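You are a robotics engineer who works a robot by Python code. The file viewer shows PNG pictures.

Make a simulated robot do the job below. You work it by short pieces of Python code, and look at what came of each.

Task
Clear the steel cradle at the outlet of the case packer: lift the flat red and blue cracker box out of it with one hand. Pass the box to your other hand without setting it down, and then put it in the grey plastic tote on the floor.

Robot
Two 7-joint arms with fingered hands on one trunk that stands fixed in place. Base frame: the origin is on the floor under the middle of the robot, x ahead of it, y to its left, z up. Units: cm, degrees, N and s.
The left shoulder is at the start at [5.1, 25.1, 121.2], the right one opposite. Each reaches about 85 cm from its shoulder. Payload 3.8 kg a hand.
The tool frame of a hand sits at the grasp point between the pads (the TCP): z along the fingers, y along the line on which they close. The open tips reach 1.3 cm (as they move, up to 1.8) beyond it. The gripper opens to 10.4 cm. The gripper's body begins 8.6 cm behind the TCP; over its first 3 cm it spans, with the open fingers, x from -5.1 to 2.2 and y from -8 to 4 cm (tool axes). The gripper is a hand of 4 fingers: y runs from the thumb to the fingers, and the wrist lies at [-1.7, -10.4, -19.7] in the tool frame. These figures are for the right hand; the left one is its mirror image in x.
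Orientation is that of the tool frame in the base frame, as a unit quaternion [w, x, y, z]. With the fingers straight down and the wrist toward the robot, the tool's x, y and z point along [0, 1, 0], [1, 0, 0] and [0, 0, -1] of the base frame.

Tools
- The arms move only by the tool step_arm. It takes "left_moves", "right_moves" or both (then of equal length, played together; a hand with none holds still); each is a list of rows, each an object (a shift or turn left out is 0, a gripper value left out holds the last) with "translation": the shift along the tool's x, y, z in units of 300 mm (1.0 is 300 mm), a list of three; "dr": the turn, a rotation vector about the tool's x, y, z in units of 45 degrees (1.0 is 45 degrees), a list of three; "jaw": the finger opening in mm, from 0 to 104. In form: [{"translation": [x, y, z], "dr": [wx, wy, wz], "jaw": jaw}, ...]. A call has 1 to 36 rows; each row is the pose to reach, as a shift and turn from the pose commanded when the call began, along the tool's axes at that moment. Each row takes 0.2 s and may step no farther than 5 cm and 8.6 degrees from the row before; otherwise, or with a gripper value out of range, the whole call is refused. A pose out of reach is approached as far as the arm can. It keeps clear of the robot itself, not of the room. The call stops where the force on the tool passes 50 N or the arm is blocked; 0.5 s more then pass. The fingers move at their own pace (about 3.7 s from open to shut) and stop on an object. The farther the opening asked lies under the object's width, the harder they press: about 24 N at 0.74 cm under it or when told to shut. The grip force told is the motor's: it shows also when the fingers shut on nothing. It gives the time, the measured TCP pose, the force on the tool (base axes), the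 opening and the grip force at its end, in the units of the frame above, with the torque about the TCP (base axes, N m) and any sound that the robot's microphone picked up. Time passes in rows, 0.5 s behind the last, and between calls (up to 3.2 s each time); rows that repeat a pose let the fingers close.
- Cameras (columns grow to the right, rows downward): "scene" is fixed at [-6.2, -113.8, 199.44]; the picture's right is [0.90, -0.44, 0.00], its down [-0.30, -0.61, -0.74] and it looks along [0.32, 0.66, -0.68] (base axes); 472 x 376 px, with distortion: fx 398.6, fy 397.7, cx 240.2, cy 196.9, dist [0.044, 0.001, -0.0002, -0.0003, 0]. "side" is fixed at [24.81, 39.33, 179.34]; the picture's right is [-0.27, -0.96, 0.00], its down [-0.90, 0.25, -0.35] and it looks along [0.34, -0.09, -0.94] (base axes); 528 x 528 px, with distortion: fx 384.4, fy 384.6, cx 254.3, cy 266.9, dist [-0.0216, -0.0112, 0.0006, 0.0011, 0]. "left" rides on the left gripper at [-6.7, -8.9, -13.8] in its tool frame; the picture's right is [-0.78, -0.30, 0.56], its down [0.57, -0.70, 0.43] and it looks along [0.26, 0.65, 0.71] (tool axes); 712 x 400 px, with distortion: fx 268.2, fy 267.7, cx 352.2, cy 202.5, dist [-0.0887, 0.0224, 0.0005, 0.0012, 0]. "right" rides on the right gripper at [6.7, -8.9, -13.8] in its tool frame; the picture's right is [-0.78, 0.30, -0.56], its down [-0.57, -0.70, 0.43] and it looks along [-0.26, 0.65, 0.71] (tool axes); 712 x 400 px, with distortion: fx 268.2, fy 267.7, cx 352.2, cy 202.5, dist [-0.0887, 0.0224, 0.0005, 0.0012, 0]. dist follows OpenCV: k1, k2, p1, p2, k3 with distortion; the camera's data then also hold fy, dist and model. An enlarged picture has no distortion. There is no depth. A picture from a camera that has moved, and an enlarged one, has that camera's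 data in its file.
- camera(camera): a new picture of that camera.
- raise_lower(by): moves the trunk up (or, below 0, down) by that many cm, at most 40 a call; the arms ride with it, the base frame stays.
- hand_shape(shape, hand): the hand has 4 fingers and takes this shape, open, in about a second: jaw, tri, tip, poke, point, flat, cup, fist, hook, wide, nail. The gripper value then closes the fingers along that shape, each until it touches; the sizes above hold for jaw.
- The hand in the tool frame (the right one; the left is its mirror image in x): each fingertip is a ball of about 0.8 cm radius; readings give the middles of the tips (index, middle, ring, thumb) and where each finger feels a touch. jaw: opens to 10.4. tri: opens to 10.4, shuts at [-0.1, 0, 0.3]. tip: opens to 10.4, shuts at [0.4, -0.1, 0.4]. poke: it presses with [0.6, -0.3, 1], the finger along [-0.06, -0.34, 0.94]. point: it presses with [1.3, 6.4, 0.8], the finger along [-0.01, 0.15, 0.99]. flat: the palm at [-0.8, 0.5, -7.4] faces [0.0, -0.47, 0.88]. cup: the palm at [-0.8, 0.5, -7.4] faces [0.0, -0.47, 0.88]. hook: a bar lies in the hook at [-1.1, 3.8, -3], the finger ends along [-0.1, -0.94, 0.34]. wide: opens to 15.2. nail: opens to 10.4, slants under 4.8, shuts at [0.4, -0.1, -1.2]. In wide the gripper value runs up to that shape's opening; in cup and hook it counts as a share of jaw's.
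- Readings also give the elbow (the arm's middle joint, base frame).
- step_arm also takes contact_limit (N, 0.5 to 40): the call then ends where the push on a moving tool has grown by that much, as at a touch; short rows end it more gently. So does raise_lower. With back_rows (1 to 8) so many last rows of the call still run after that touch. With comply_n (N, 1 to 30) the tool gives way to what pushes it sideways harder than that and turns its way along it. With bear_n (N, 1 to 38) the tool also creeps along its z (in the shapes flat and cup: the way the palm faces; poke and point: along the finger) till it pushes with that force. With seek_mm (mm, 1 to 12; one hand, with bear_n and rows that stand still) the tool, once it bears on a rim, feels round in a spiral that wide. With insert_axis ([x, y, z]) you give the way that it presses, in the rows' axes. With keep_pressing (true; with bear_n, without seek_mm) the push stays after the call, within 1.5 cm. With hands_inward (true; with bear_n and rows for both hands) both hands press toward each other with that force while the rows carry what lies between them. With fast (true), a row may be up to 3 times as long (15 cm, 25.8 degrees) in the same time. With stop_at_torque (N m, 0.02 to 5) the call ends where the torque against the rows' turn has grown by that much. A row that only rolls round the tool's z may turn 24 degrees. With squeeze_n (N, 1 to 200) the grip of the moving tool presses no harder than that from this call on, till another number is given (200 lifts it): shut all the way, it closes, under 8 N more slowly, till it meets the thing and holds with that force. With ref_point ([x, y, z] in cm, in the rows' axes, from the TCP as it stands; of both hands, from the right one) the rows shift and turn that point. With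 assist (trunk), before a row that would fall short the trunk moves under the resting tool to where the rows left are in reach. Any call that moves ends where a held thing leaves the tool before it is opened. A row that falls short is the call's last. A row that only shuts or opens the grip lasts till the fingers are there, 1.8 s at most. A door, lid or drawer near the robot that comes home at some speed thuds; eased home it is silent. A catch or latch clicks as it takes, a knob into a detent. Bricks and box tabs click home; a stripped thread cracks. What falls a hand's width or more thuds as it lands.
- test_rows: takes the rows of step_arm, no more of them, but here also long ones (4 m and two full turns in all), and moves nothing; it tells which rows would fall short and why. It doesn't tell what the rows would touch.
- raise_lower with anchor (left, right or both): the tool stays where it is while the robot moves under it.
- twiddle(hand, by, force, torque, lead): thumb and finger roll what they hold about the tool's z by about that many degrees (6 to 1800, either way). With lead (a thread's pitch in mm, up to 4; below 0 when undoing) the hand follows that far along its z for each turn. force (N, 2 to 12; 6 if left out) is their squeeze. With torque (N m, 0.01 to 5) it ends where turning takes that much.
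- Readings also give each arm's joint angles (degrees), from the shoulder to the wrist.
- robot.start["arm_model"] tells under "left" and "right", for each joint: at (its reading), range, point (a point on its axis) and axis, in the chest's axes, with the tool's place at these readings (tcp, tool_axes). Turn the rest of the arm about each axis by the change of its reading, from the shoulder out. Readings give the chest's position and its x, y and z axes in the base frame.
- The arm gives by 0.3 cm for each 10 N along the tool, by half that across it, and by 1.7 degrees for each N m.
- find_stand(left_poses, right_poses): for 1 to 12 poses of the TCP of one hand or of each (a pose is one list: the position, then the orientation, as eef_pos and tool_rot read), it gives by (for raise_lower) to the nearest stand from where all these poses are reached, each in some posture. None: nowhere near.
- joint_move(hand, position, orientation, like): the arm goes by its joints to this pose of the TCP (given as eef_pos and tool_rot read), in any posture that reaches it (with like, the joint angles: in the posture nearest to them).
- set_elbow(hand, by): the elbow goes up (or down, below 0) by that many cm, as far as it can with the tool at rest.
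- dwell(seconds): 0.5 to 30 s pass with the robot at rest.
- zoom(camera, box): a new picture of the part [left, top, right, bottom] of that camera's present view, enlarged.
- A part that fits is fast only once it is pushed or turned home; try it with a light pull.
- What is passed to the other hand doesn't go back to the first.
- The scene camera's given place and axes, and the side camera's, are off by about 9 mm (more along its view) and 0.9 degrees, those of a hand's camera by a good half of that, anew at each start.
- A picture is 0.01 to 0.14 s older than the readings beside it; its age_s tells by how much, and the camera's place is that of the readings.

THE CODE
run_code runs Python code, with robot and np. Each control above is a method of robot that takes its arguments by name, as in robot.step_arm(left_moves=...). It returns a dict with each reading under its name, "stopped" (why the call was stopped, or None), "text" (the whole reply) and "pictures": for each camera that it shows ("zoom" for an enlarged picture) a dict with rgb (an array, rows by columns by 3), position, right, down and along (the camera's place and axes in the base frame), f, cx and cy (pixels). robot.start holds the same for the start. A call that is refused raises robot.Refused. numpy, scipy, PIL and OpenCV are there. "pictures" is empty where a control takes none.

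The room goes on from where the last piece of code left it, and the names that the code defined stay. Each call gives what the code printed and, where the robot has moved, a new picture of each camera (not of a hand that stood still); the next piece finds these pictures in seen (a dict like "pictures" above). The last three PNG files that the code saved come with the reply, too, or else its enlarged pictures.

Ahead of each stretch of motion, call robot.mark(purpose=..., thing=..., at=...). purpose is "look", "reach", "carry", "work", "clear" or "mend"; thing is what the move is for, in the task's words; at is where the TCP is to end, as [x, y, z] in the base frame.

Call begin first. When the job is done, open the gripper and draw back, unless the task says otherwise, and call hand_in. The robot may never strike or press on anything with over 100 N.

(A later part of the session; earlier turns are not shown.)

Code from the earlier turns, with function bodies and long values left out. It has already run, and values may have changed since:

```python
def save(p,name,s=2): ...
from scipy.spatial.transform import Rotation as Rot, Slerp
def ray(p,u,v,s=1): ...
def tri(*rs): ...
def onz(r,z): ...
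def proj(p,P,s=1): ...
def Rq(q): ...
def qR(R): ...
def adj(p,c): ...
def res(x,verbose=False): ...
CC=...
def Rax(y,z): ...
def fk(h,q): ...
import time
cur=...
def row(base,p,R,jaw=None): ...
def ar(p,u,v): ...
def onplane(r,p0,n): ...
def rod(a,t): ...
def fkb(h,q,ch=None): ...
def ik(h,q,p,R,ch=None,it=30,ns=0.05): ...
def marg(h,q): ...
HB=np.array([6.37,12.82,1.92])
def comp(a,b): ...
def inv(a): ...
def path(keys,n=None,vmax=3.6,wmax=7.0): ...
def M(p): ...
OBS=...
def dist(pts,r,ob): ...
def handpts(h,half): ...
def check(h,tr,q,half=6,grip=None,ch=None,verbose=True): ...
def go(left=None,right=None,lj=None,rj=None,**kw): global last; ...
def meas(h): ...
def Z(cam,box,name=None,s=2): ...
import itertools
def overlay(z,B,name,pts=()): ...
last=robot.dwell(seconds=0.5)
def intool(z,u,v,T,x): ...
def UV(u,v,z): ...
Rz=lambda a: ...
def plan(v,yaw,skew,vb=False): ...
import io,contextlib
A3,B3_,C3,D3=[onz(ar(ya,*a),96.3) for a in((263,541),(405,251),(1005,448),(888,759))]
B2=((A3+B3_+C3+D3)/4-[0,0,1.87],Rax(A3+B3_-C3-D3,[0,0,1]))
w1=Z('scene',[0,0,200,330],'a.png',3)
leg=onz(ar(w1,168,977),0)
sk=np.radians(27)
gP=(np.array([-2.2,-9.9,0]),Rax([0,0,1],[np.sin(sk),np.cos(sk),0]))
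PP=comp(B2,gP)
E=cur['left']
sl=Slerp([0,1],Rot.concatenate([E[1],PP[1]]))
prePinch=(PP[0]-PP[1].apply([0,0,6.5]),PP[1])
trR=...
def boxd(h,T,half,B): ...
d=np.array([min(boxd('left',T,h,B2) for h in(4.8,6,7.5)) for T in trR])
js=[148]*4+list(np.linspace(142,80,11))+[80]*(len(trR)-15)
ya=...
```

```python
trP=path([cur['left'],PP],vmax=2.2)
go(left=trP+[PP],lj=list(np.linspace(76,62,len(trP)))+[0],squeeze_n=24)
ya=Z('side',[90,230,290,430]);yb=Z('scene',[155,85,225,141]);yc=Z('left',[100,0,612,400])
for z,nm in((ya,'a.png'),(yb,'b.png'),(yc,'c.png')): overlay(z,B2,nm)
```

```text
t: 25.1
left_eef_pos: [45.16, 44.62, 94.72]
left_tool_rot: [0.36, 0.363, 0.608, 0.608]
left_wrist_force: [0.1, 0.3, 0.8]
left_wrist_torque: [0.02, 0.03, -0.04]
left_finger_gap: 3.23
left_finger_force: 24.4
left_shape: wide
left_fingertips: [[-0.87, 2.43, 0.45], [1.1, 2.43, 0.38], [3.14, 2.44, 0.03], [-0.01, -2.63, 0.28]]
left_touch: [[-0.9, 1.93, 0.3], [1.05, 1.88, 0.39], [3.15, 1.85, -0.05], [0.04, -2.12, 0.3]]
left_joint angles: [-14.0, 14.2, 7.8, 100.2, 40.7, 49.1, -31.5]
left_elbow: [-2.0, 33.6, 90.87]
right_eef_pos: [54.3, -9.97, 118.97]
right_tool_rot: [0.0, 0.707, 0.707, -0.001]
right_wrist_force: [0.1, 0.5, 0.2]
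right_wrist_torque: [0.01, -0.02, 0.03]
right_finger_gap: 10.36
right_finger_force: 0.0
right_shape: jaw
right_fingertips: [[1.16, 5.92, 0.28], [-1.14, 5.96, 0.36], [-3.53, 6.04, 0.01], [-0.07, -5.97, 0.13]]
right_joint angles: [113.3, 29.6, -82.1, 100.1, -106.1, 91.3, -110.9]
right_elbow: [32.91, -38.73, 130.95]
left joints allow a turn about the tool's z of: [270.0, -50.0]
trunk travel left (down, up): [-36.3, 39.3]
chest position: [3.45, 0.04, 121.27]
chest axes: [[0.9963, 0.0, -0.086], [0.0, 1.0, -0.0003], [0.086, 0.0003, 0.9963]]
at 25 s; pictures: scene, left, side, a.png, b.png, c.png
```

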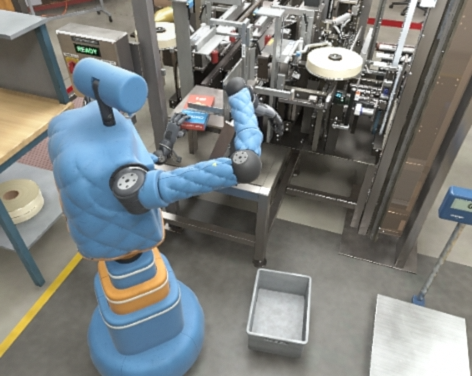

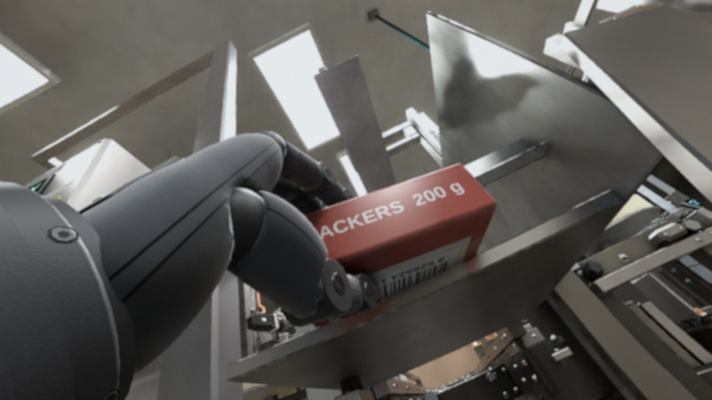

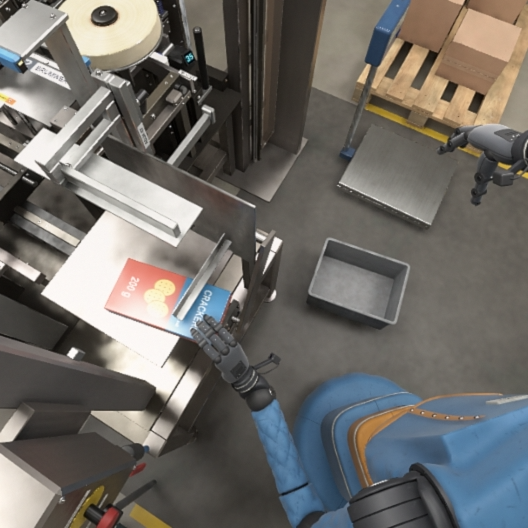

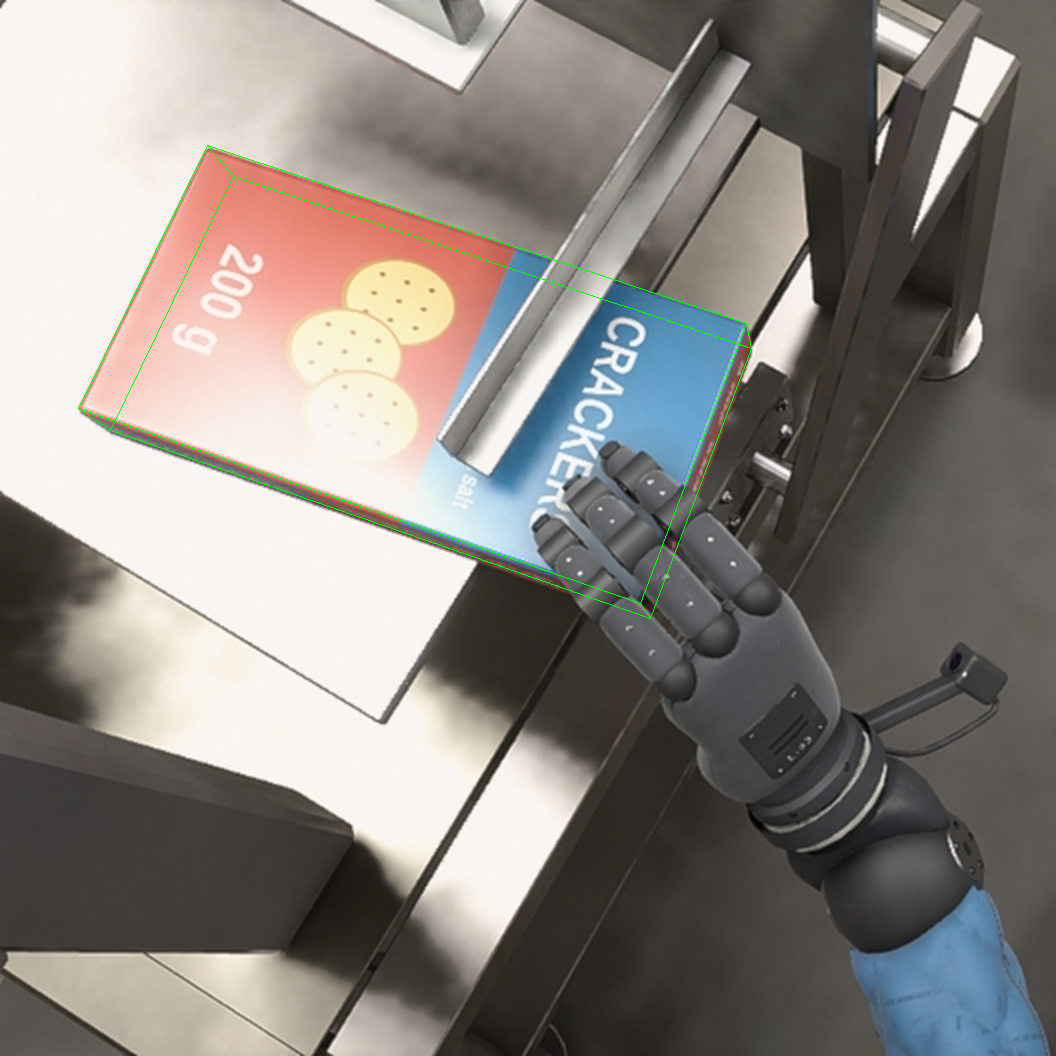

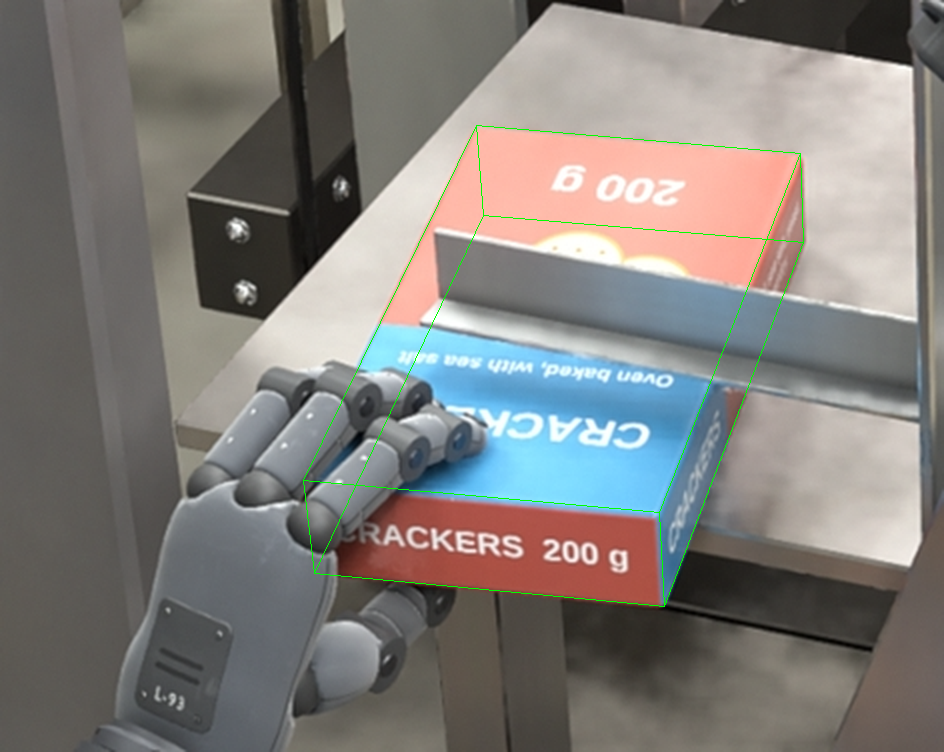

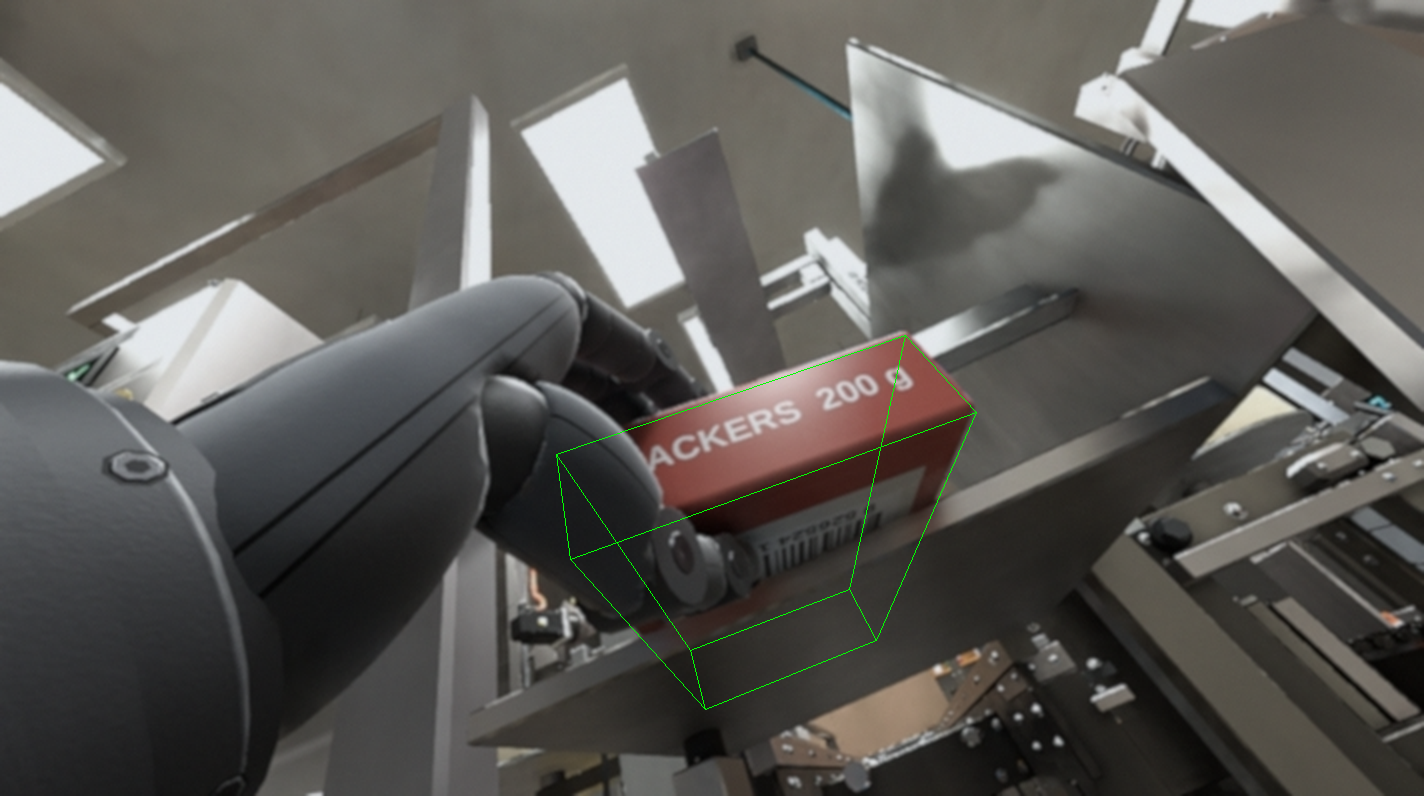

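```python
def Bh(psi,th,p,lean=0):
    t=np.radians(th);return (np.array(p,float),Rz(psi)*Rot.from_euler('y',-lean,degrees=True)*Rax([0,-np.cos(t),-np.sin(t)],[1,0,0]))
def gRf(L=1.0,tilt=8):
    t=np.radians(tilt);return (np.array([3.7,L,0]),Rax([0,0,1],[-np.cos(t),-np.sin(t),0]))
Ba=(B2[0]+UV(-3.8,1.2,0.75),Rz(-39))
trA=path([PP,comp((B2[0]+UV(-.6,.2,.6),Rz(-35)),gP),comp(Ba,gP)],vmax=1.8)
qa=check('left',trA,last['left_joint angles'],2.8,grip=gP,verbose=False)
Bb=(UV(63,3,95.2),Rz(-62));Bc=(UV(53.5,-0.5,95.3),Rz(-98))
for psi,th,p,lean in((10,40,[46,10,102],10),(0,45,[46,10,102],15),(15,45,[47,12,100],10)):
    H=Bh(psi,th,p,lean)
    sl=Slerp([0,1],Rot.concatenate([Bc[1],H[1]]))
    Bd=(UV(47.5,-5.5,95.8),Rz(-118));sl=Slerp([0,1],Rot.concatenate([Bd[1],H[1]]))
    Be=(UV(42.5,-15,99),sl(.45))
    keys=[comp(b,gP) for b in(Ba,Bb,Bc,Bd,Be,H)]
    trO=path(keys,vmax=3.2,wmax=6.4);print(psi,th,len(trO))
    check('left',trO,qa,2.8,grip=gP)
    GR=comp(H,gRf());preR=(GR[0]-GR[1].apply([0,0,9]),GR[1])
    check('right',path([cur['right'],preR,GR]),last['right_joint angles'],5)
```

```text
{('hand', 'plate'): (3.9, 0), ('hand', 'rail'): (3.3, 0), ('box', 'plate'): (0.3, 0), ('box', 'rail'): (1.3, 5)}
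10 40 32
0 [40.6 43.5 95.2] [-24.  18.   8. 107.  41.  51. -26.] 0.001 [-7. 35. 93.]
3 [34.7 43.9 95.2] [-38.  29.  10. 107.  39.  60. -10.] 0.0 [-11.  41.  99.]
6 [31.1 43.7 95.2] [-45.  40.  10. 102.  34.  72.   7.] 0.0 [-12.  46. 103.]
9 [29.  42.2 95.3] [-46.  49.   8.  96.  29.  81.  20.] 0.0 [ -9.  50. 106.]
12 [28.9 39.6 95.4] [-39.  56.   2.  91.  22.  89.  32.] 0.0 [ -5.  52. 106.]
15 [30.1 35.2 96.1] [-31.  58.  -5.  93.  17.  87.  37.] 0.001 [ -2.  52. 105.]
18 [32.  30.9 98.9] [-38.  63.  -1. 108.  26.  70.  41.] 0.0 [ -3.  54. 108.]
21 [ 34.4  27.  102. ] [-46.  69.   6. 123.  39.  50.  46.] 0.0 [ -2.  55. 112.]
24 [ 37.1  23.8 103.9] [-41.  72.   7. 130.  50.  33.  51.] 0.0 [  0.  56. 112.]
27 [ 40.3  20.9 105.5] [-25.  70.   0. 134.  65.  12.  54.] 0.0 [  2.  55. 110.]
30 [ 43.3  18.9 106.5] [ -8.  58.  -2. 134.  71. -14.  59.] 0.001 [  4.  52. 104.]
31 [ 43.6  18.7 106.6] [ -6.  57.  -3. 133.  70. -16.  60.] 0.0 [  5.  52. 103.]
{('box', 'plate'): (0.8, 0), ('box', 'rail'): (1.2, 10), ('box', 'brk3'): (1.9, 13), ('box', 'brk4'): (2.9, 14)}
0 [ 54.   -9.7 118.9] [ 113.   31.  -82.  101. -106.   89. -110.] 0.001 [ 33. -39. 130.]
3 [ 50.5  -8.  117.3] [ 103.   44.  -76.  117. -107.   70. -102.] 0.0 [ 30. -46. 125.]
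6 [ 47.4  -4.3 114. ] [  89.   50.  -74.  127. -119.   50.  -92.] 0.0 [ 28. -48. 120.]
9 [ 46.3   0.4 109.8] [  79.   45.  -75.  128. -136.   45.  -82.] 0.0 [ 29. -46. 115.]
12 [ 46.2   6.2 104.7] [  71.   34.  -77.  123. -150.   49.  -78.] 0.0 [ 31. -41. 110.]
13 [ 46.2   6.8 104.2] [  70.   32.  -77.  122. -151.   49.  -78.] 0.0 [ 32. -40. 110.]
{}
0 45 31
0 [40.6 43.5 95.2] [-24.  18.   8. 107.  41.  51. -26.] 0.001 [-7. 35. 93.]
3 [34.6 43.9 95.2] [-38.  29.  10. 107.  39.  60.  -9.] 0.0 [-12.  41.  99.]
6 [31.  43.7 95.2] [-45.  40.  10. 102.  34.  72.   7.] 0.0 [-11.  46. 103.]
9 [29.  42.2 95.3] [-46.  49.   8.  96.  28.  81.  20.] 0.0 [ -9.  50. 106.]
12 [28.9 39.5 95.4] [-39.  56.   2.  91.  22.  89.  32.] 0.0 [ -5.  52. 106.]
15 [30.2 35.  96.2] [-30.  59.  -5.  93.  17.  87.  38.] 0.002 [ -2.  52. 105.]
18 [32.4 30.6 99.5] [-39.  66.  -0. 109.  26.  68.  42.] 0.0 [ -2.  55. 110.]
21 [ 35.2  26.5 102.7] [-48.  73.  10. 123.  38.  48.  49.] 0.0 [  0.  56. 114.]
24 [ 38.4  23.1 104.8] [-40.  80.   9. 129.  50.  31.  56.] 0.0 [  3.  57. 115.]
27 [ 42.2  20.1 106.5] [  1.  81. -22. 129.  49.  14.  77.] 0.001 [  8.  57. 115.]
30 [ 44.6  18.6 107.3] [ 36.  80. -52. 127.  33.   7. 105.] 0.0 [ 11.  56. 115.]
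{('box', 'plate'): (0.8, 0), ('box', 'rail'): (1.2, 10), ('box', 'brk3'): (1.8, 13), ('box', 'brk4'): (2.9, 14), ('fore', 'estop'): (3.7, 30), ('upper', 'estop'): (3.6, 30)}
0 [ 53.9  -9.8 118.9] [ 113.   31.  -82.  102. -106.   90. -109.] 0.001 [ 33. -39. 130.]
3 [ 49.2  -8.8 117. ] [ 104.   47.  -77.  123. -113.   72.  -94.] 0.0 [ 29. -46. 126.]
6 [ 45.6  -5.8 113.9] [  88.   54.  -75.  137. -135.   56.  -75.] 0.0 [ 26. -49. 120.]
9 [ 44.2  -1.6 110. ] [  73.   49.  -75.  139. -159.   53.  -64.] 0.0 [ 27. -48. 113.]
12 [ 44.9   4.5 105.4] [  47.   29.  -58.  131. -164.   60.  -85.] 0.042 [ 26. -39. 100.]
13 [ 45.3   6.  104.3] [  39.   22.  -52.  129. -164.   61.  -94.] 0.065 [ 24. -35.  97.]
14 [ 45.5   6.7 103.8] [  35.   18.  -48.  127. -164.   62. -100.] 0.071 [ 23. -33.  95.]
{}
15 45 32
0 [40.6 43.5 95.2] [-24.  18.   8. 107.  41.  51. -26.] 0.001 [-7. 35. 93.]
3 [34.7 43.9 95.2] [-38.  29.  10. 107.  39.  60. -10.] 0.0 [-11.  41.  99.]
6 [31.1 43.7 95.2] [-45.  40.  10. 102.  34.  71.   7.] 0.0 [-12.  46. 103.]
9 [29.1 42.2 95.3] [-46.  48.   8.  96.  29.  81.  20.] 0.0 [ -9.  49. 106.]
12 [28.9 39.7 95.4] [-39.  56.   2.  91.  22.  89.  32.] 0.0 [ -5.  52. 106.]
15 [30.1 35.3 96.1] [-31.  58.  -5.  93.  17.  87.  37.] 0.001 [ -3.  52. 105.]
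18 [31.7 30.6 99.1] [-41.  62.   0. 110.  26.  68.  38.] 0.0 [ -4.  54. 108.]
21 [ 33.9  26.6 102.1] [-49.  66.   9. 126.  40.  47.  42.] 0.0 [ -4.  55. 111.]
24 [ 36.7  23.8 103.7] [-44.  65.  10. 134.  52.  27.  44.] 0.0 [ -3.  55. 110.]
27 [ 40.2  21.4 104.9] [-26.  53.   9. 138.  67.  -6.  43.] 0.001 [ -2.  51. 103.]
30 [ 43.5  20.1 105.3] [-10.  42.   7. 137.  61. -32.  57.] 0.0 [ 2. 47. 97.]
31 [ 43.9  20.  105.4] [ -8.  42.   7. 136.  61. -34.  59.] 0.0 [ 3. 47. 97.]
{('box', 'plate'): (0.8, 0), ('box', 'rail'): (1.2, 8), ('box', 'brk3'): (1.9, 13), ('box', 'brk4'): (3.0, 14), ('box', 'brk5'): (5.0, 16)}
0 [ 54.2  -9.7 118.8] [ 112.   31.  -82.  101. -106.   89. -111.] 0.001 [ 33. -39. 130.]
3 [ 52.3  -8.2 116.4] [ 101.   44.  -76.  112. -105.   68. -108.] 0.0 [ 30. -45. 125.]
6 [ 50.4  -4.6 112.7] [  86.   49.  -74.  118. -110.   44. -106.] 0.0 [ 28. -48. 119.]
9 [ 48.8   0.2 108.4] [  75.   45.  -74.  118. -123.   32.  -99.] 0.0 [ 29. -46. 114.]
12 [ 47.8   6.5 103.5] [  66.   34.  -73.  115. -140.   35.  -92.] 0.0 [ 30. -41. 108.]
14 [ 47.5   8.7 101.9] [  63.   30.  -73.  113. -144.   36.  -91.] 0.0 [ 31. -39. 106.]
{}
at 25 s; pictures: none, as the robot has not moved
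```

```python
Bb=(UV(63,3.2,95.2),Rz(-62));Bc=(UV(53,0.2,95.2),Rz(-96));Bd=(UV(46.8,-5.0,95.8),Rz(-116))
with contextlib.redirect_stdout(io.StringIO()): qd=check('left',path([comp(b,gP) for b in(Ba,Bb,Bc,Bd)]),qa,2.8,grip=gP)
def sim(h,q,T0,T1,n=4,ch=None):
    sl=Slerp([0,1],Rot.concatenate([T0[1],T1[1]]));Q=[np.array(q,float)]
    for t in np.linspace(0,1,n+1)[1:]:
        q,e,pts=ik(h,q,T0[0]*(1-t)+T1[0]*t,sl(t),ch,it=12)
        if e>5e-3 or marg(h,q)<10 or abs(q[5])<20 or q[5]*Q[0][5]<0: return None
        Q.append(q)
    return np.array(Q),pts
res_=[];t=time.time()
for psi,th,lean,p in itertools.product((0,15,30,45),(0,15,30),(20,35,50,65,80),([48,12,98],[52,10,102],[48,5,100])):
    H=Bh(psi,th,p,lean);TL=comp(H,gP)
    tq=abs(np.cross((H[0]-TL[0])/100,[0,0,-2.2])@H[1].apply([0,0,1]))
    if tq>0.14: continue
    a=sim('left',qd,comp(Bd,gP),TL)
    if a is None: continue
    b=sim('right',last['right_joint angles'],cur['right'],comp(H,gRf()))
    if b is None: continue
    c=np.linalg.norm(a[0][-1]-a[0][0])+1.5*np.linalg.norm(b[0][-1]-b[0][0])
    res_.append((round(c),psi,th,lean,p,round(tq,2),a[0][-1].round(),b[0][-1].round(),a[1][3].round(),b[1][5].round()))
print(time.time()-t)
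for r_ in sorted(res_,key=lambda r:r[0])[:14]: print(*r_)
```

```text
0.49593615531921387
at 25 s; pictures: none, as the robot has not moved
```

```python
print(qd)
def sim(h,q,T0,T1,n=8,ch=None):
    sl=Slerp([0,1],Rot.concatenate([T0[1],T1[1]]));Q=[np.array(q,float)];E_=0
    for t in np.linspace(0,1,n+1)[1:]:
        q,e,pts=ik(h,q,T0[0]*(1-t)+T1[0]*t,sl(t),ch,it=20);Q.append(q);E_=max(E_,e)
    return np.array(Q),pts,E_
res_=[]
for psi,th,lean,p in itertools.product((0,15,30,45),(0,15,30,45,60),(0,20,40,60,80),([48,12,98],[52,10,104],[54,3,100])):
    H=Bh(psi,th,p,lean);TL=comp(H,gP)
    tq=abs(np.cross((H[0]-TL[0])/100,[0,0,-2.2])@H[1].apply([0,0,1]))
    a=sim('left',qd,comp(Bd,gP),TL)
    b=sim('right',last['right_joint angles'],cur['right'],comp(H,gRf()))
    if max(a[2],b[2])>5e-3: continue
    c=np.linalg.norm(a[0][-1]-a[0][0])+1.5*np.linalg.norm(b[0][-1]-b[0][0])
    res_.append((round(c),psi,th,lean,p,round(tq,2),a[0][-1].round(),b[0][-1].round(),a[1][3].round(),b[1][5].round(),min(marg('left',a[0][-1]),marg('right',b[0][-1])),a[0][:,5].min()))
print(len(res_))
for r_ in sorted([r for r in res_ if r[-2]>6 and r[-1]>15],key=lambda r:r[5])[:25]: print(*r_[:-2])
```

```text
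[-34.7   57.22  -2.3   93.1   17.52  88.43  34.93]
154
405 30 60 80 [54, 3, 100] 0.03 [-11.   7. -25. 119.  11.  20.  -3.] [  67.   13.  -97.   35. -146.  -88. -116.] [-1. 28. 89.] [ 58. -21.  91.]
370 45 45 80 [52, 10, 104] 0.03 [-15.  16. -18. 129.  19.  19.  -1.] [  69.   15.  -92.   54. -150.  -71. -121.] [-3. 33. 91.] [ 56. -14.  96.]
399 45 45 80 [54, 3, 100] 0.03 [-10.   7. -25. 116.  11.  24.  -2.] [  70.   14. -102.   37. -144.  -88. -118.] [-1. 28. 89.] [ 58. -21.  92.]
336 45 45 60 [48, 12, 98] 0.09 [-28.  14. -15. 132.  31.  19.   1.] [  74.   21. -106.   71. -140.  -53. -121.] [-10.  32.  93.] [ 51. -13.  95.]
292 45 30 60 [52, 10, 104] 0.11 [-12.  26. -15. 128.  35.  18.  18.] [  70.   31.  -86.   89. -149.  -26. -123.] [-1. 38. 92.] [ 49. -16. 104.]
312 45 30 60 [54, 3, 100] 0.11 [ -7.  15. -24. 117.  25.  21.  17.] [  76.   36. -101.   81. -140.  -43. -126.] [ 2. 32. 90.] [ 51. -23. 100.]
261 45 30 40 [48, 12, 98] 0.16 [-25.  25. -13. 129.  46.  20.  21.] [  81.   30. -101.   97. -127.  -12. -130.] [-7. 38. 94.] [ 46. -13. 104.]
222 45 15 40 [52, 10, 104] 0.17 [ -8.  32. -19. 120.  43.  27.  39.] [  79.   33.  -85.  106. -141.   13. -124.] [ 2. 41. 93.] [ 45. -13. 113.]
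242 45 15 40 [54, 3, 100] 0.17 [ -2.  21. -27. 109.  34.  29.  39.] [  85.   42.  -98.  102. -126.   -3. -137.] [ 4. 35. 90.] [ 47. -20. 109.]
238 0 0 20 [48, 12, 98] 0.2 [ 29.  40. -50.  65.  16.  72. 126.] [ 101.   -1. -104.  109. -144.   92.  -62.] [17. 44. 98.] [ 30.   7. 116.]
224 0 0 20 [52, 10, 104] 0.2 [ 35.  41. -51.  71.  18.  63. 129.] [ 106.    5.  -98.  107. -139.   87.  -71.] [ 20.  44. 100.] [ 34.   5. 122.]
233 0 0 20 [54, 3, 100] 0.2 [ 39.  29. -55.  59.  16.  64. 125.] [ 100.   17. -101.  114. -148.   84.  -73.] [23. 38. 98.] [ 36.  -2. 118.]
205 15 0 20 [48, 12, 98] 0.2 [ 15.  44. -42.  83.  26.  60. 107.] [  97.    8. -101.  114. -151.   79.  -75.] [11. 46. 97.] [ 32.   2. 116.]
191 15 0 20 [52, 10, 104] 0.2 [ 21.  44. -42.  89.  29.  50. 107.] [ 101.   13.  -95.  111. -143.   74.  -85.] [14. 46. 98.] [ 36.   0. 122.]
204 15 0 20 [54, 3, 100] 0.2 [ 25.  32. -47.  78.  26.  51. 103.] [  95.   26.  -96.  116. -150.   68.  -89.] [17. 40. 95.] [ 38.  -7. 118.]
180 30 0 20 [48, 12, 98] 0.2 [  1.  41. -35.  95.  36.  54.  85.] [  92.   16.  -96.  114. -152.   63.  -93.] [ 6. 45. 96.] [ 35.  -2. 116.]
168 30 0 20 [52, 10, 104] 0.2 [  7.  40. -33. 102.  41.  42.  82.] [  97.   20.  -91.  110. -140.   59. -103.] [ 9. 45. 96.] [ 39.  -4. 122.]
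185 30 0 20 [54, 3, 100] 0.2 [ 13.  28. -39.  91.  35.  44.  80.] [  91.   32.  -91.  113. -143.   52. -109.] [11. 39. 92.] [ 41. -11. 118.]
168 45 0 20 [48, 12, 98] 0.2 [ -8.  33. -30. 102.  42.  52.  65.] [  88.   21.  -92.  110. -142.   46. -115.] [ 1. 41. 93.] [ 39.  -4. 116.]
167 45 0 20 [52, 10, 104] 0.2 [ -4.  30. -26. 110.  47.  39.  58.] [  94.   24.  -87.  105. -126.   44. -128.] [ 4. 40. 92.] [ 43.  -6. 122.]
185 45 0 20 [54, 3, 100] 0.2 [  2.  18. -33.  97.  40.  43.  58.] [  89.   34.  -89.  106. -123.   37. -137.] [ 6. 34. 90.] [ 45. -13. 118.]
236 0 15 20 [52, 10, 104] 0.21 [ 34.  53. -50.  88.  16.  45. 124.] [  97.   16.  -95.  115. -151.   78.  -67.] [ 17.  50. 104.] [ 35.  -1. 120.]
245 0 15 20 [54, 3, 100] 0.21 [ 38.  42. -55.  81.  16.  43. 118.] [  90.   29.  -95.  119. -158.   71.  -71.] [ 20.  45. 100.] [ 37.  -8. 116.]
263 0 30 0 [48, 12, 98] 0.21 [ 34.  71. -56. 107.  13.  24. 137.] [  84.   21.  -89.  113. -145.   63.  -64.] [ 13.  55. 111.] [ 38.  -4. 115.]
267 0 30 0 [52, 10, 104] 0.21 [ 56.  70. -69. 107.  11.  19. 148.] [  90.   24.  -84.  109. -132.   61.  -73.] [ 17.  54. 113.] [ 42.  -6. 121.]
at 25 s; pictures: none, as the robot has not moved
```

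```python
H=Bh(22,8,[51,8,103],17)
sl=Slerp([0,1],Rot.concatenate([Bd[1],H[1]]));Be=(UV(43.2,-16,98.8),sl(.45))
trO=path([comp(b,gP) for b in(Ba,Bb,Bc,Bd,Be,H)],vmax=2.8,wmax=5.8);print(len(trO))
check('left',trO,qa,2.8,grip=gP)
GR=comp(H,gRf());preR=(GR[0]-GR[1].apply([0,0,9]),GR[1])
check('right',path([cur['right'],preR,GR]),last['right_joint angles'],5)
robot.mark(purpose='carry',thing='flat red and blue cracker box',at=[float(v) for v in trO[-1][0]])
go(left=trA)
ya=Z('side',[90,230,290,430]);yb=Z('scene',[150,85,220,141]);yc=Z('left',[100,0,612,400])
for z,nm in((ya,'a.png'),(yb,'b.png'),(yc,'c.png')): overlay(z,Ba,nm)
```

```text
34
0 [40.6 43.5 95.2] [-24.  18.   8. 106.  41.  51. -26.] 0.001 [-7. 35. 93.]
3 [35.1 44.  95.2] [-37.  28.  10. 107.  39.  59. -11.] 0.0 [-11.  41.  98.]
6 [31.1 43.9 95.2] [-45.  39.  11. 103.  35.  70.   5.] 0.0 [-12.  46. 103.]
9 [28.5 42.5 95.2] [-48.  46.  10.  98.  30.  80.  17.] 0.0 [-11.  49. 105.]
12 [27.8 40.2 95.2] [-44.  52.   6.  94.  24.  87.  27.] 0.0 [ -8.  51. 106.]
15 [28.6 36.  95.8] [-35.  57.  -2.  93.  18.  88.  35.] 0.0 [ -4.  52. 106.]
18 [30.7 32.5 97. ] [-30.  58.  -7.  98.  19.  82.  42.] 0.002 [ -2.  52. 105.]
21 [34.  29.  98.6] [-24.  58. -13. 104.  26.  70.  53.] 0.0 [ -1.  52. 104.]
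24 [37.4 25.7 99.9] [-16.  56. -19. 108.  31.  58.  62.] 0.0 [  1.  51. 103.]
27 [ 41.   22.4 100.9] [ -7.  53. -25. 110.  35.  48.  70.] 0.0 [  4.  50. 101.]
30 [ 45.   19.2 101.8] [  3.  49. -31. 109.  39.  38.  79.] 0.0 [ 7. 48. 99.]
33 [ 47.4  17.5 102.2] [  8.  46. -34. 107.  42.  33.  84.] 0.0 [ 9. 47. 98.]
{('box', 'plate'): (0.8, 0), ('box', 'rail'): (1.3, 10), ('box', 'brk3'): (2.4, 14), ('box', 'brk4'): (3.7, 15)}
0 [ 54.   -9.2 119. ] [ 113.   30.  -82.  101. -106.   90. -111.] 0.001 [ 33. -38. 131.]
3 [ 50.9  -3.1 118. ] [ 108.   33.  -80.  114. -113.   75. -107.] 0.0 [ 33. -40. 128.]
6 [ 49.2   2.3 115.2] [ 102.   31.  -81.  119. -125.   64. -102.] 0.0 [ 34. -39. 125.]
9 [ 50.    5.6 108.9] [  96.   26.  -86.  116. -136.   62.  -97.] 0.0 [ 36. -36. 122.]
11 [ 50.6   6.2 106.4] [  93.   25.  -88.  114. -140.   60.  -96.] 0.0 [ 36. -36. 120.]
{}
t: 26.7
left_eef_pos: [41.16, 43.4, 95.29]
left_tool_rot: [0.385, 0.385, 0.594, 0.593]
left_wrist_force: [-0.9, 0.1, -2.7]
left_wrist_torque: [-0.14, 0.21, 0.01]
left_finger_gap: 3.16
left_finger_force: 24.2
left_shape: wide
left_fingertips: [[-0.87, 2.31, 0.44], [1.1, 2.43, 0.38], [3.14, 2.44, 0.03], [0.01, -2.72, 0.32]]
left_touch: [[-0.93, 1.85, 0.45], [1.0, 1.76, 0.37], [3.12, 1.76, 0.03], [0.04, -2.09, 0.31]]
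left_joint angles: [-22.9, 16.0, 8.3, 107.1, 40.4, 50.0, -27.7]
left_elbow: [-6.71, 34.31, 92.35]
right_eef_pos: [54.32, -9.95, 118.97]
right_tool_rot: [0.0, 0.707, 0.707, -0.001]
right_wrist_force: [0.1, -0.4, -0.5]
right_wrist_torque: [0.02, 0.01, 0.0]
right_finger_gap: 10.36
right_finger_force: 0.1
right_shape: jaw
right_fingertips: [[1.16, 5.92, 0.28], [-1.14, 5.96, 0.36], [-3.53, 6.04, 0.01], [-0.07, -5.97, 0.13]]
right_joint angles: [113.3, 29.6, -82.1, 100.1, -106.1, 91.3, -110.9]
right_elbow: [32.91, -38.73, 130.95]
left joints allow a turn about the tool's z of: [170.0, -60.0]
trunk travel left (down, up): [-36.3, 39.3]
chest position: [3.46, 0.07, 121.26]
chest axes: [[0.9963, -0.0001, -0.0861], [0.0, 1.0, -0.0006], [0.0861, 0.0006, 0.9963]]
at 27 s; pictures: scene, left, side, a.png, b.png, c.png
```

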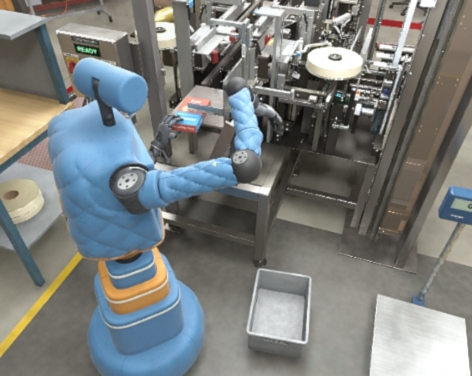

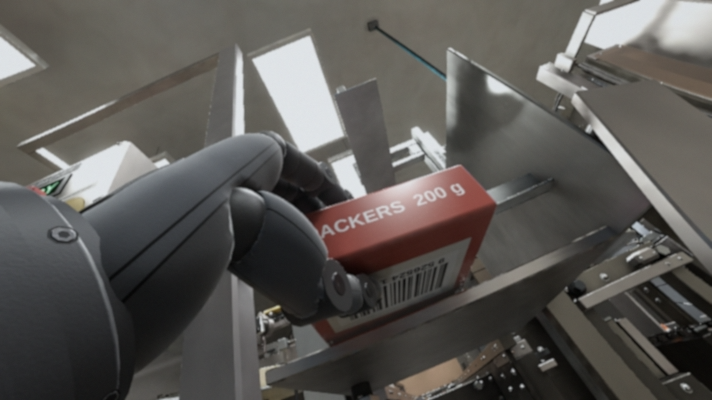

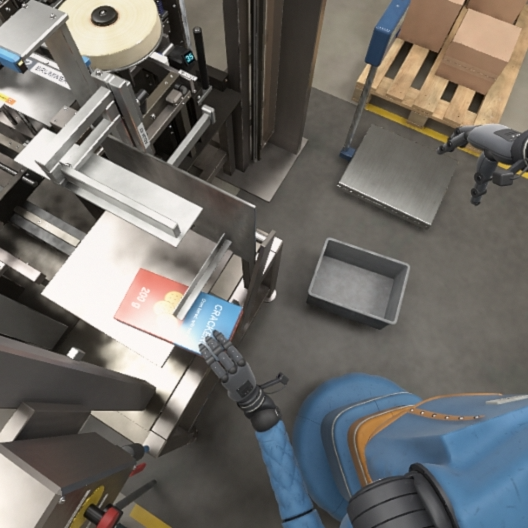

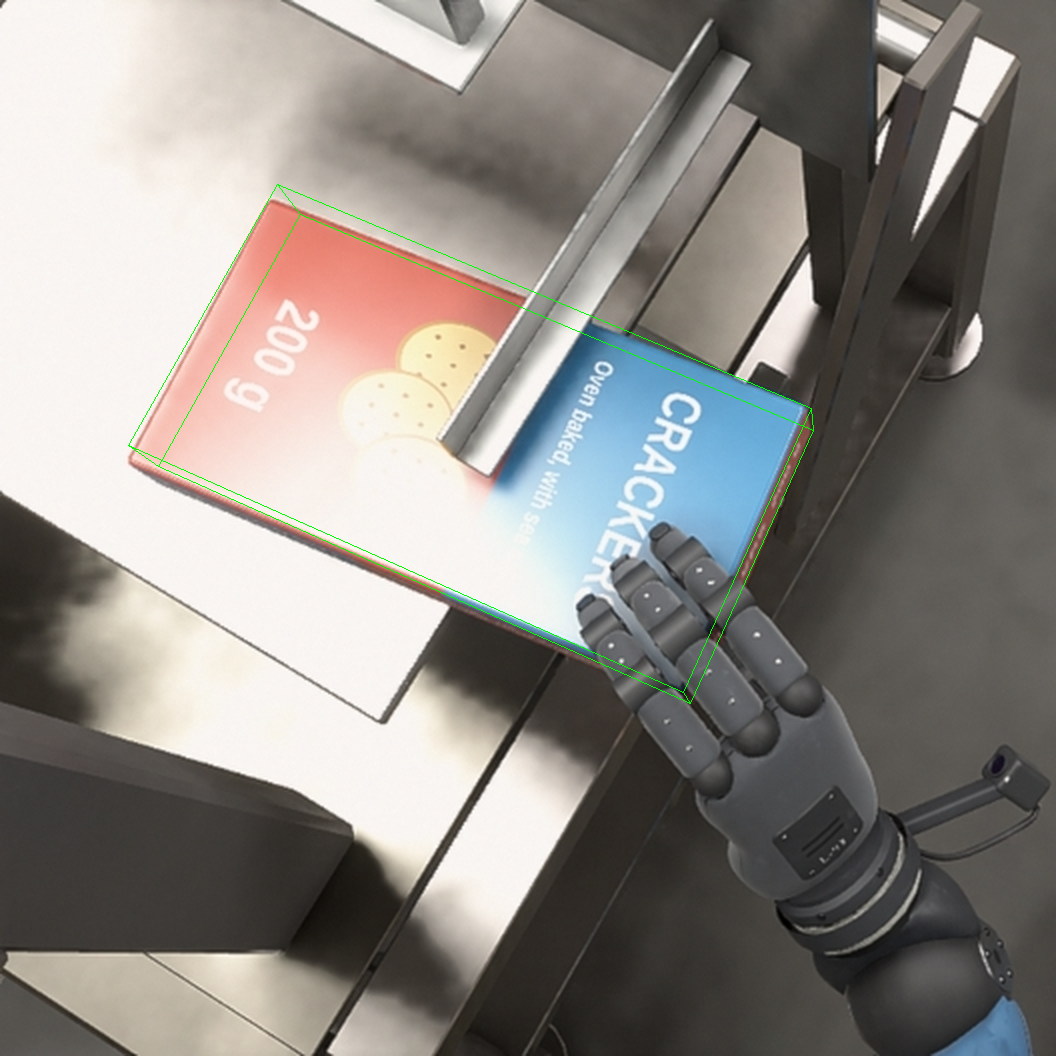

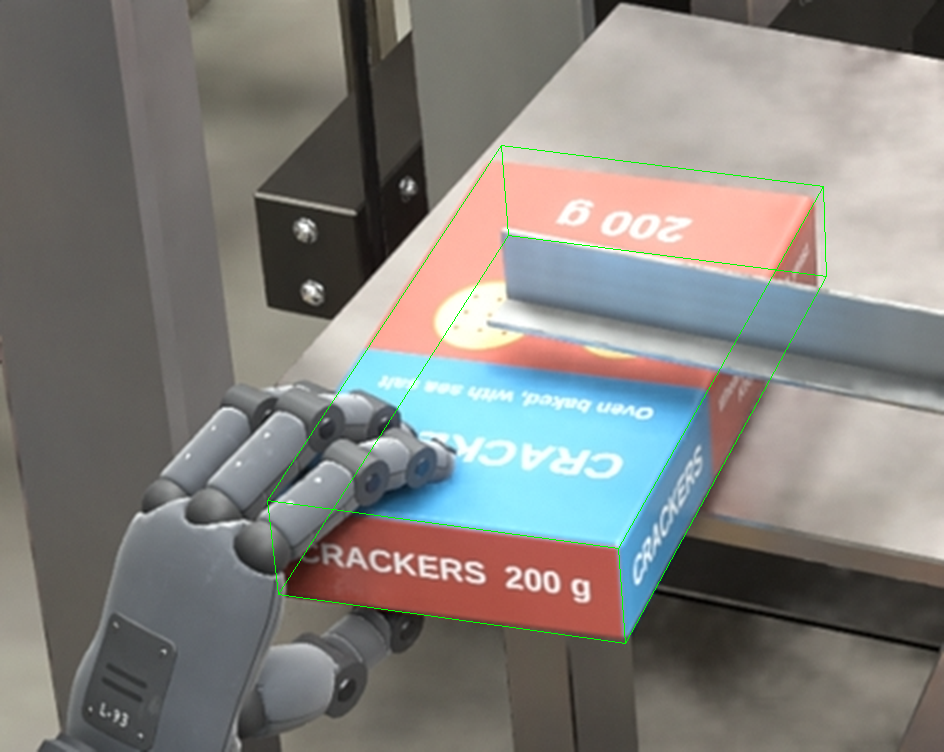

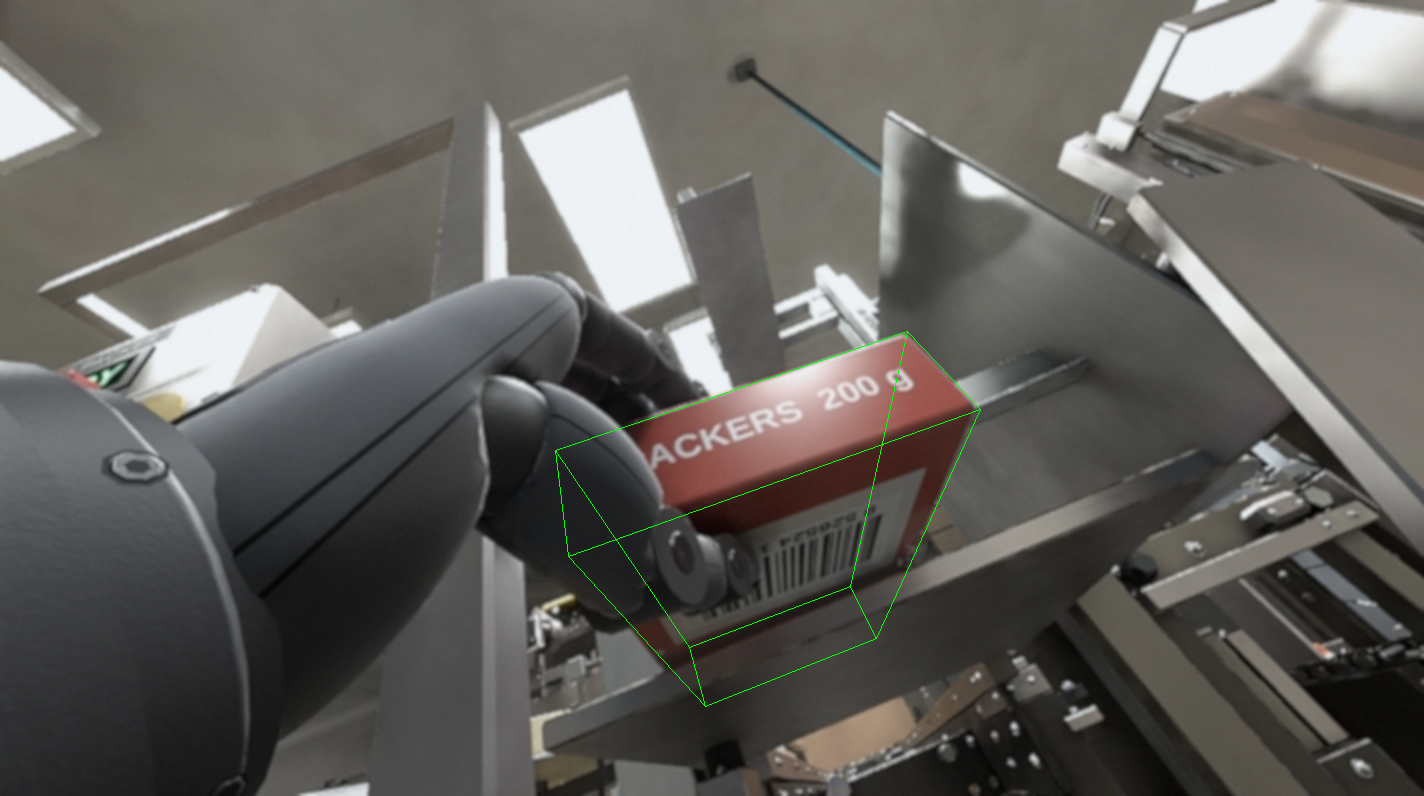

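```python
trRr=path([cur['right'],preR],n=14);trRr=[cur['right']]*(len(trO)-14)+trRr
print(min(boxd('right',b,6,comp(a,inv(gP))) for a,b in zip(trO,trRr)))
rj=[104]*(len(trO)-10)+list(np.linspace(100,80,10))
t=robot.test_rows(left_moves=[row(cur['left'],*k) for k in trO],right_moves=[row(cur['right'],*k) for k in trRr])['text'];print(t)
if t.startswith('every'):
    go(left=trO,right=trRr,rj=rj)
    ya=Z('side',[270,150,470,350]);yb=Z('scene',[175,95,295,191]);yc=Z('right',[0,0,712,400])
    for z,nm in((ya,'a.png'),(yb,'b.png'),(yc,'c.png')): overlay(z,H,nm)
```

```text
6.0941614856765565
every row is in reach
left fingertips at the last pose, as now bent (base frame): [[49.2, 18.0, 104.0], [50.0, 17.7, 102.2], [50.7, 17.6, 100.2], [45.1, 16.2, 101.7]]
right fingertips at the last pose, as now bent (base frame): [[53.8, 6.1, 116.5], [54.9, 4.1, 115.8], [55.9, 1.9, 115.6], [43.7, 0.7, 112.9]]
t: 34.5
left_eef_pos: [47.41, 17.42, 102.36]
left_tool_rot: [0.715, 0.422, 0.408, -0.38]
left_wrist_force: [0.3, 1.2, -3.5]
left_wrist_torque: [0.21, 0.11, -0.01]
left_finger_gap: 3.06
left_finger_force: 24.4
left_shape: wide
left_fingertips: [[-0.86, 2.4, 0.41], [1.1, 2.43, 0.38], [3.14, 2.44, 0.03], [0.13, -2.64, 0.25]]
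left_touch: [[-0.88, 1.87, 0.41], [1.04, 1.78, 0.32], [3.13, 1.84, -0.05], [0.18, -2.11, 0.3]]
left_joint angles: [7.9, 46.7, -34.3, 108.4, 43.2, 32.6, 82.8]
left_elbow: [8.71, 47.23, 98.09]
right_eef_pos: [49.03, 2.72, 114.65]
right_tool_rot: [-0.031, 0.532, 0.823, 0.198]
right_wrist_force: [0.3, -0.4, -0.1]
right_wrist_torque: [0.01, -0.01, 0.01]
right_finger_gap: 7.79
right_finger_force: 0.1
right_shape: jaw
right_fingertips: [[1.02, 4.8, 0.37], [-1.09, 4.75, 0.41], [-3.42, 4.74, 0.01], [-0.03, -4.89, 0.3]]
right_joint angles: [99.7, 30.4, -79.6, 119.5, -126.5, 66.2, -101.9]
right_elbow: [34.29, -39.11, 124.27]
left joints allow a turn about the tool's z of: [350.0, -60.0]
right joints allow a turn about the tool's z of: [310.0, -40.0]
trunk travel left (down, up): [-36.3, 39.3]
chest position: [3.52, -0.02, 121.19]
chest axes: [[0.9962, -0.0001, -0.0867], [0.0, 1.0, -0.0006], [0.0867, 0.0006, 0.9962]]
at 35 s; pictures: scene, right, left, side, a.png, b.png, c.png
```

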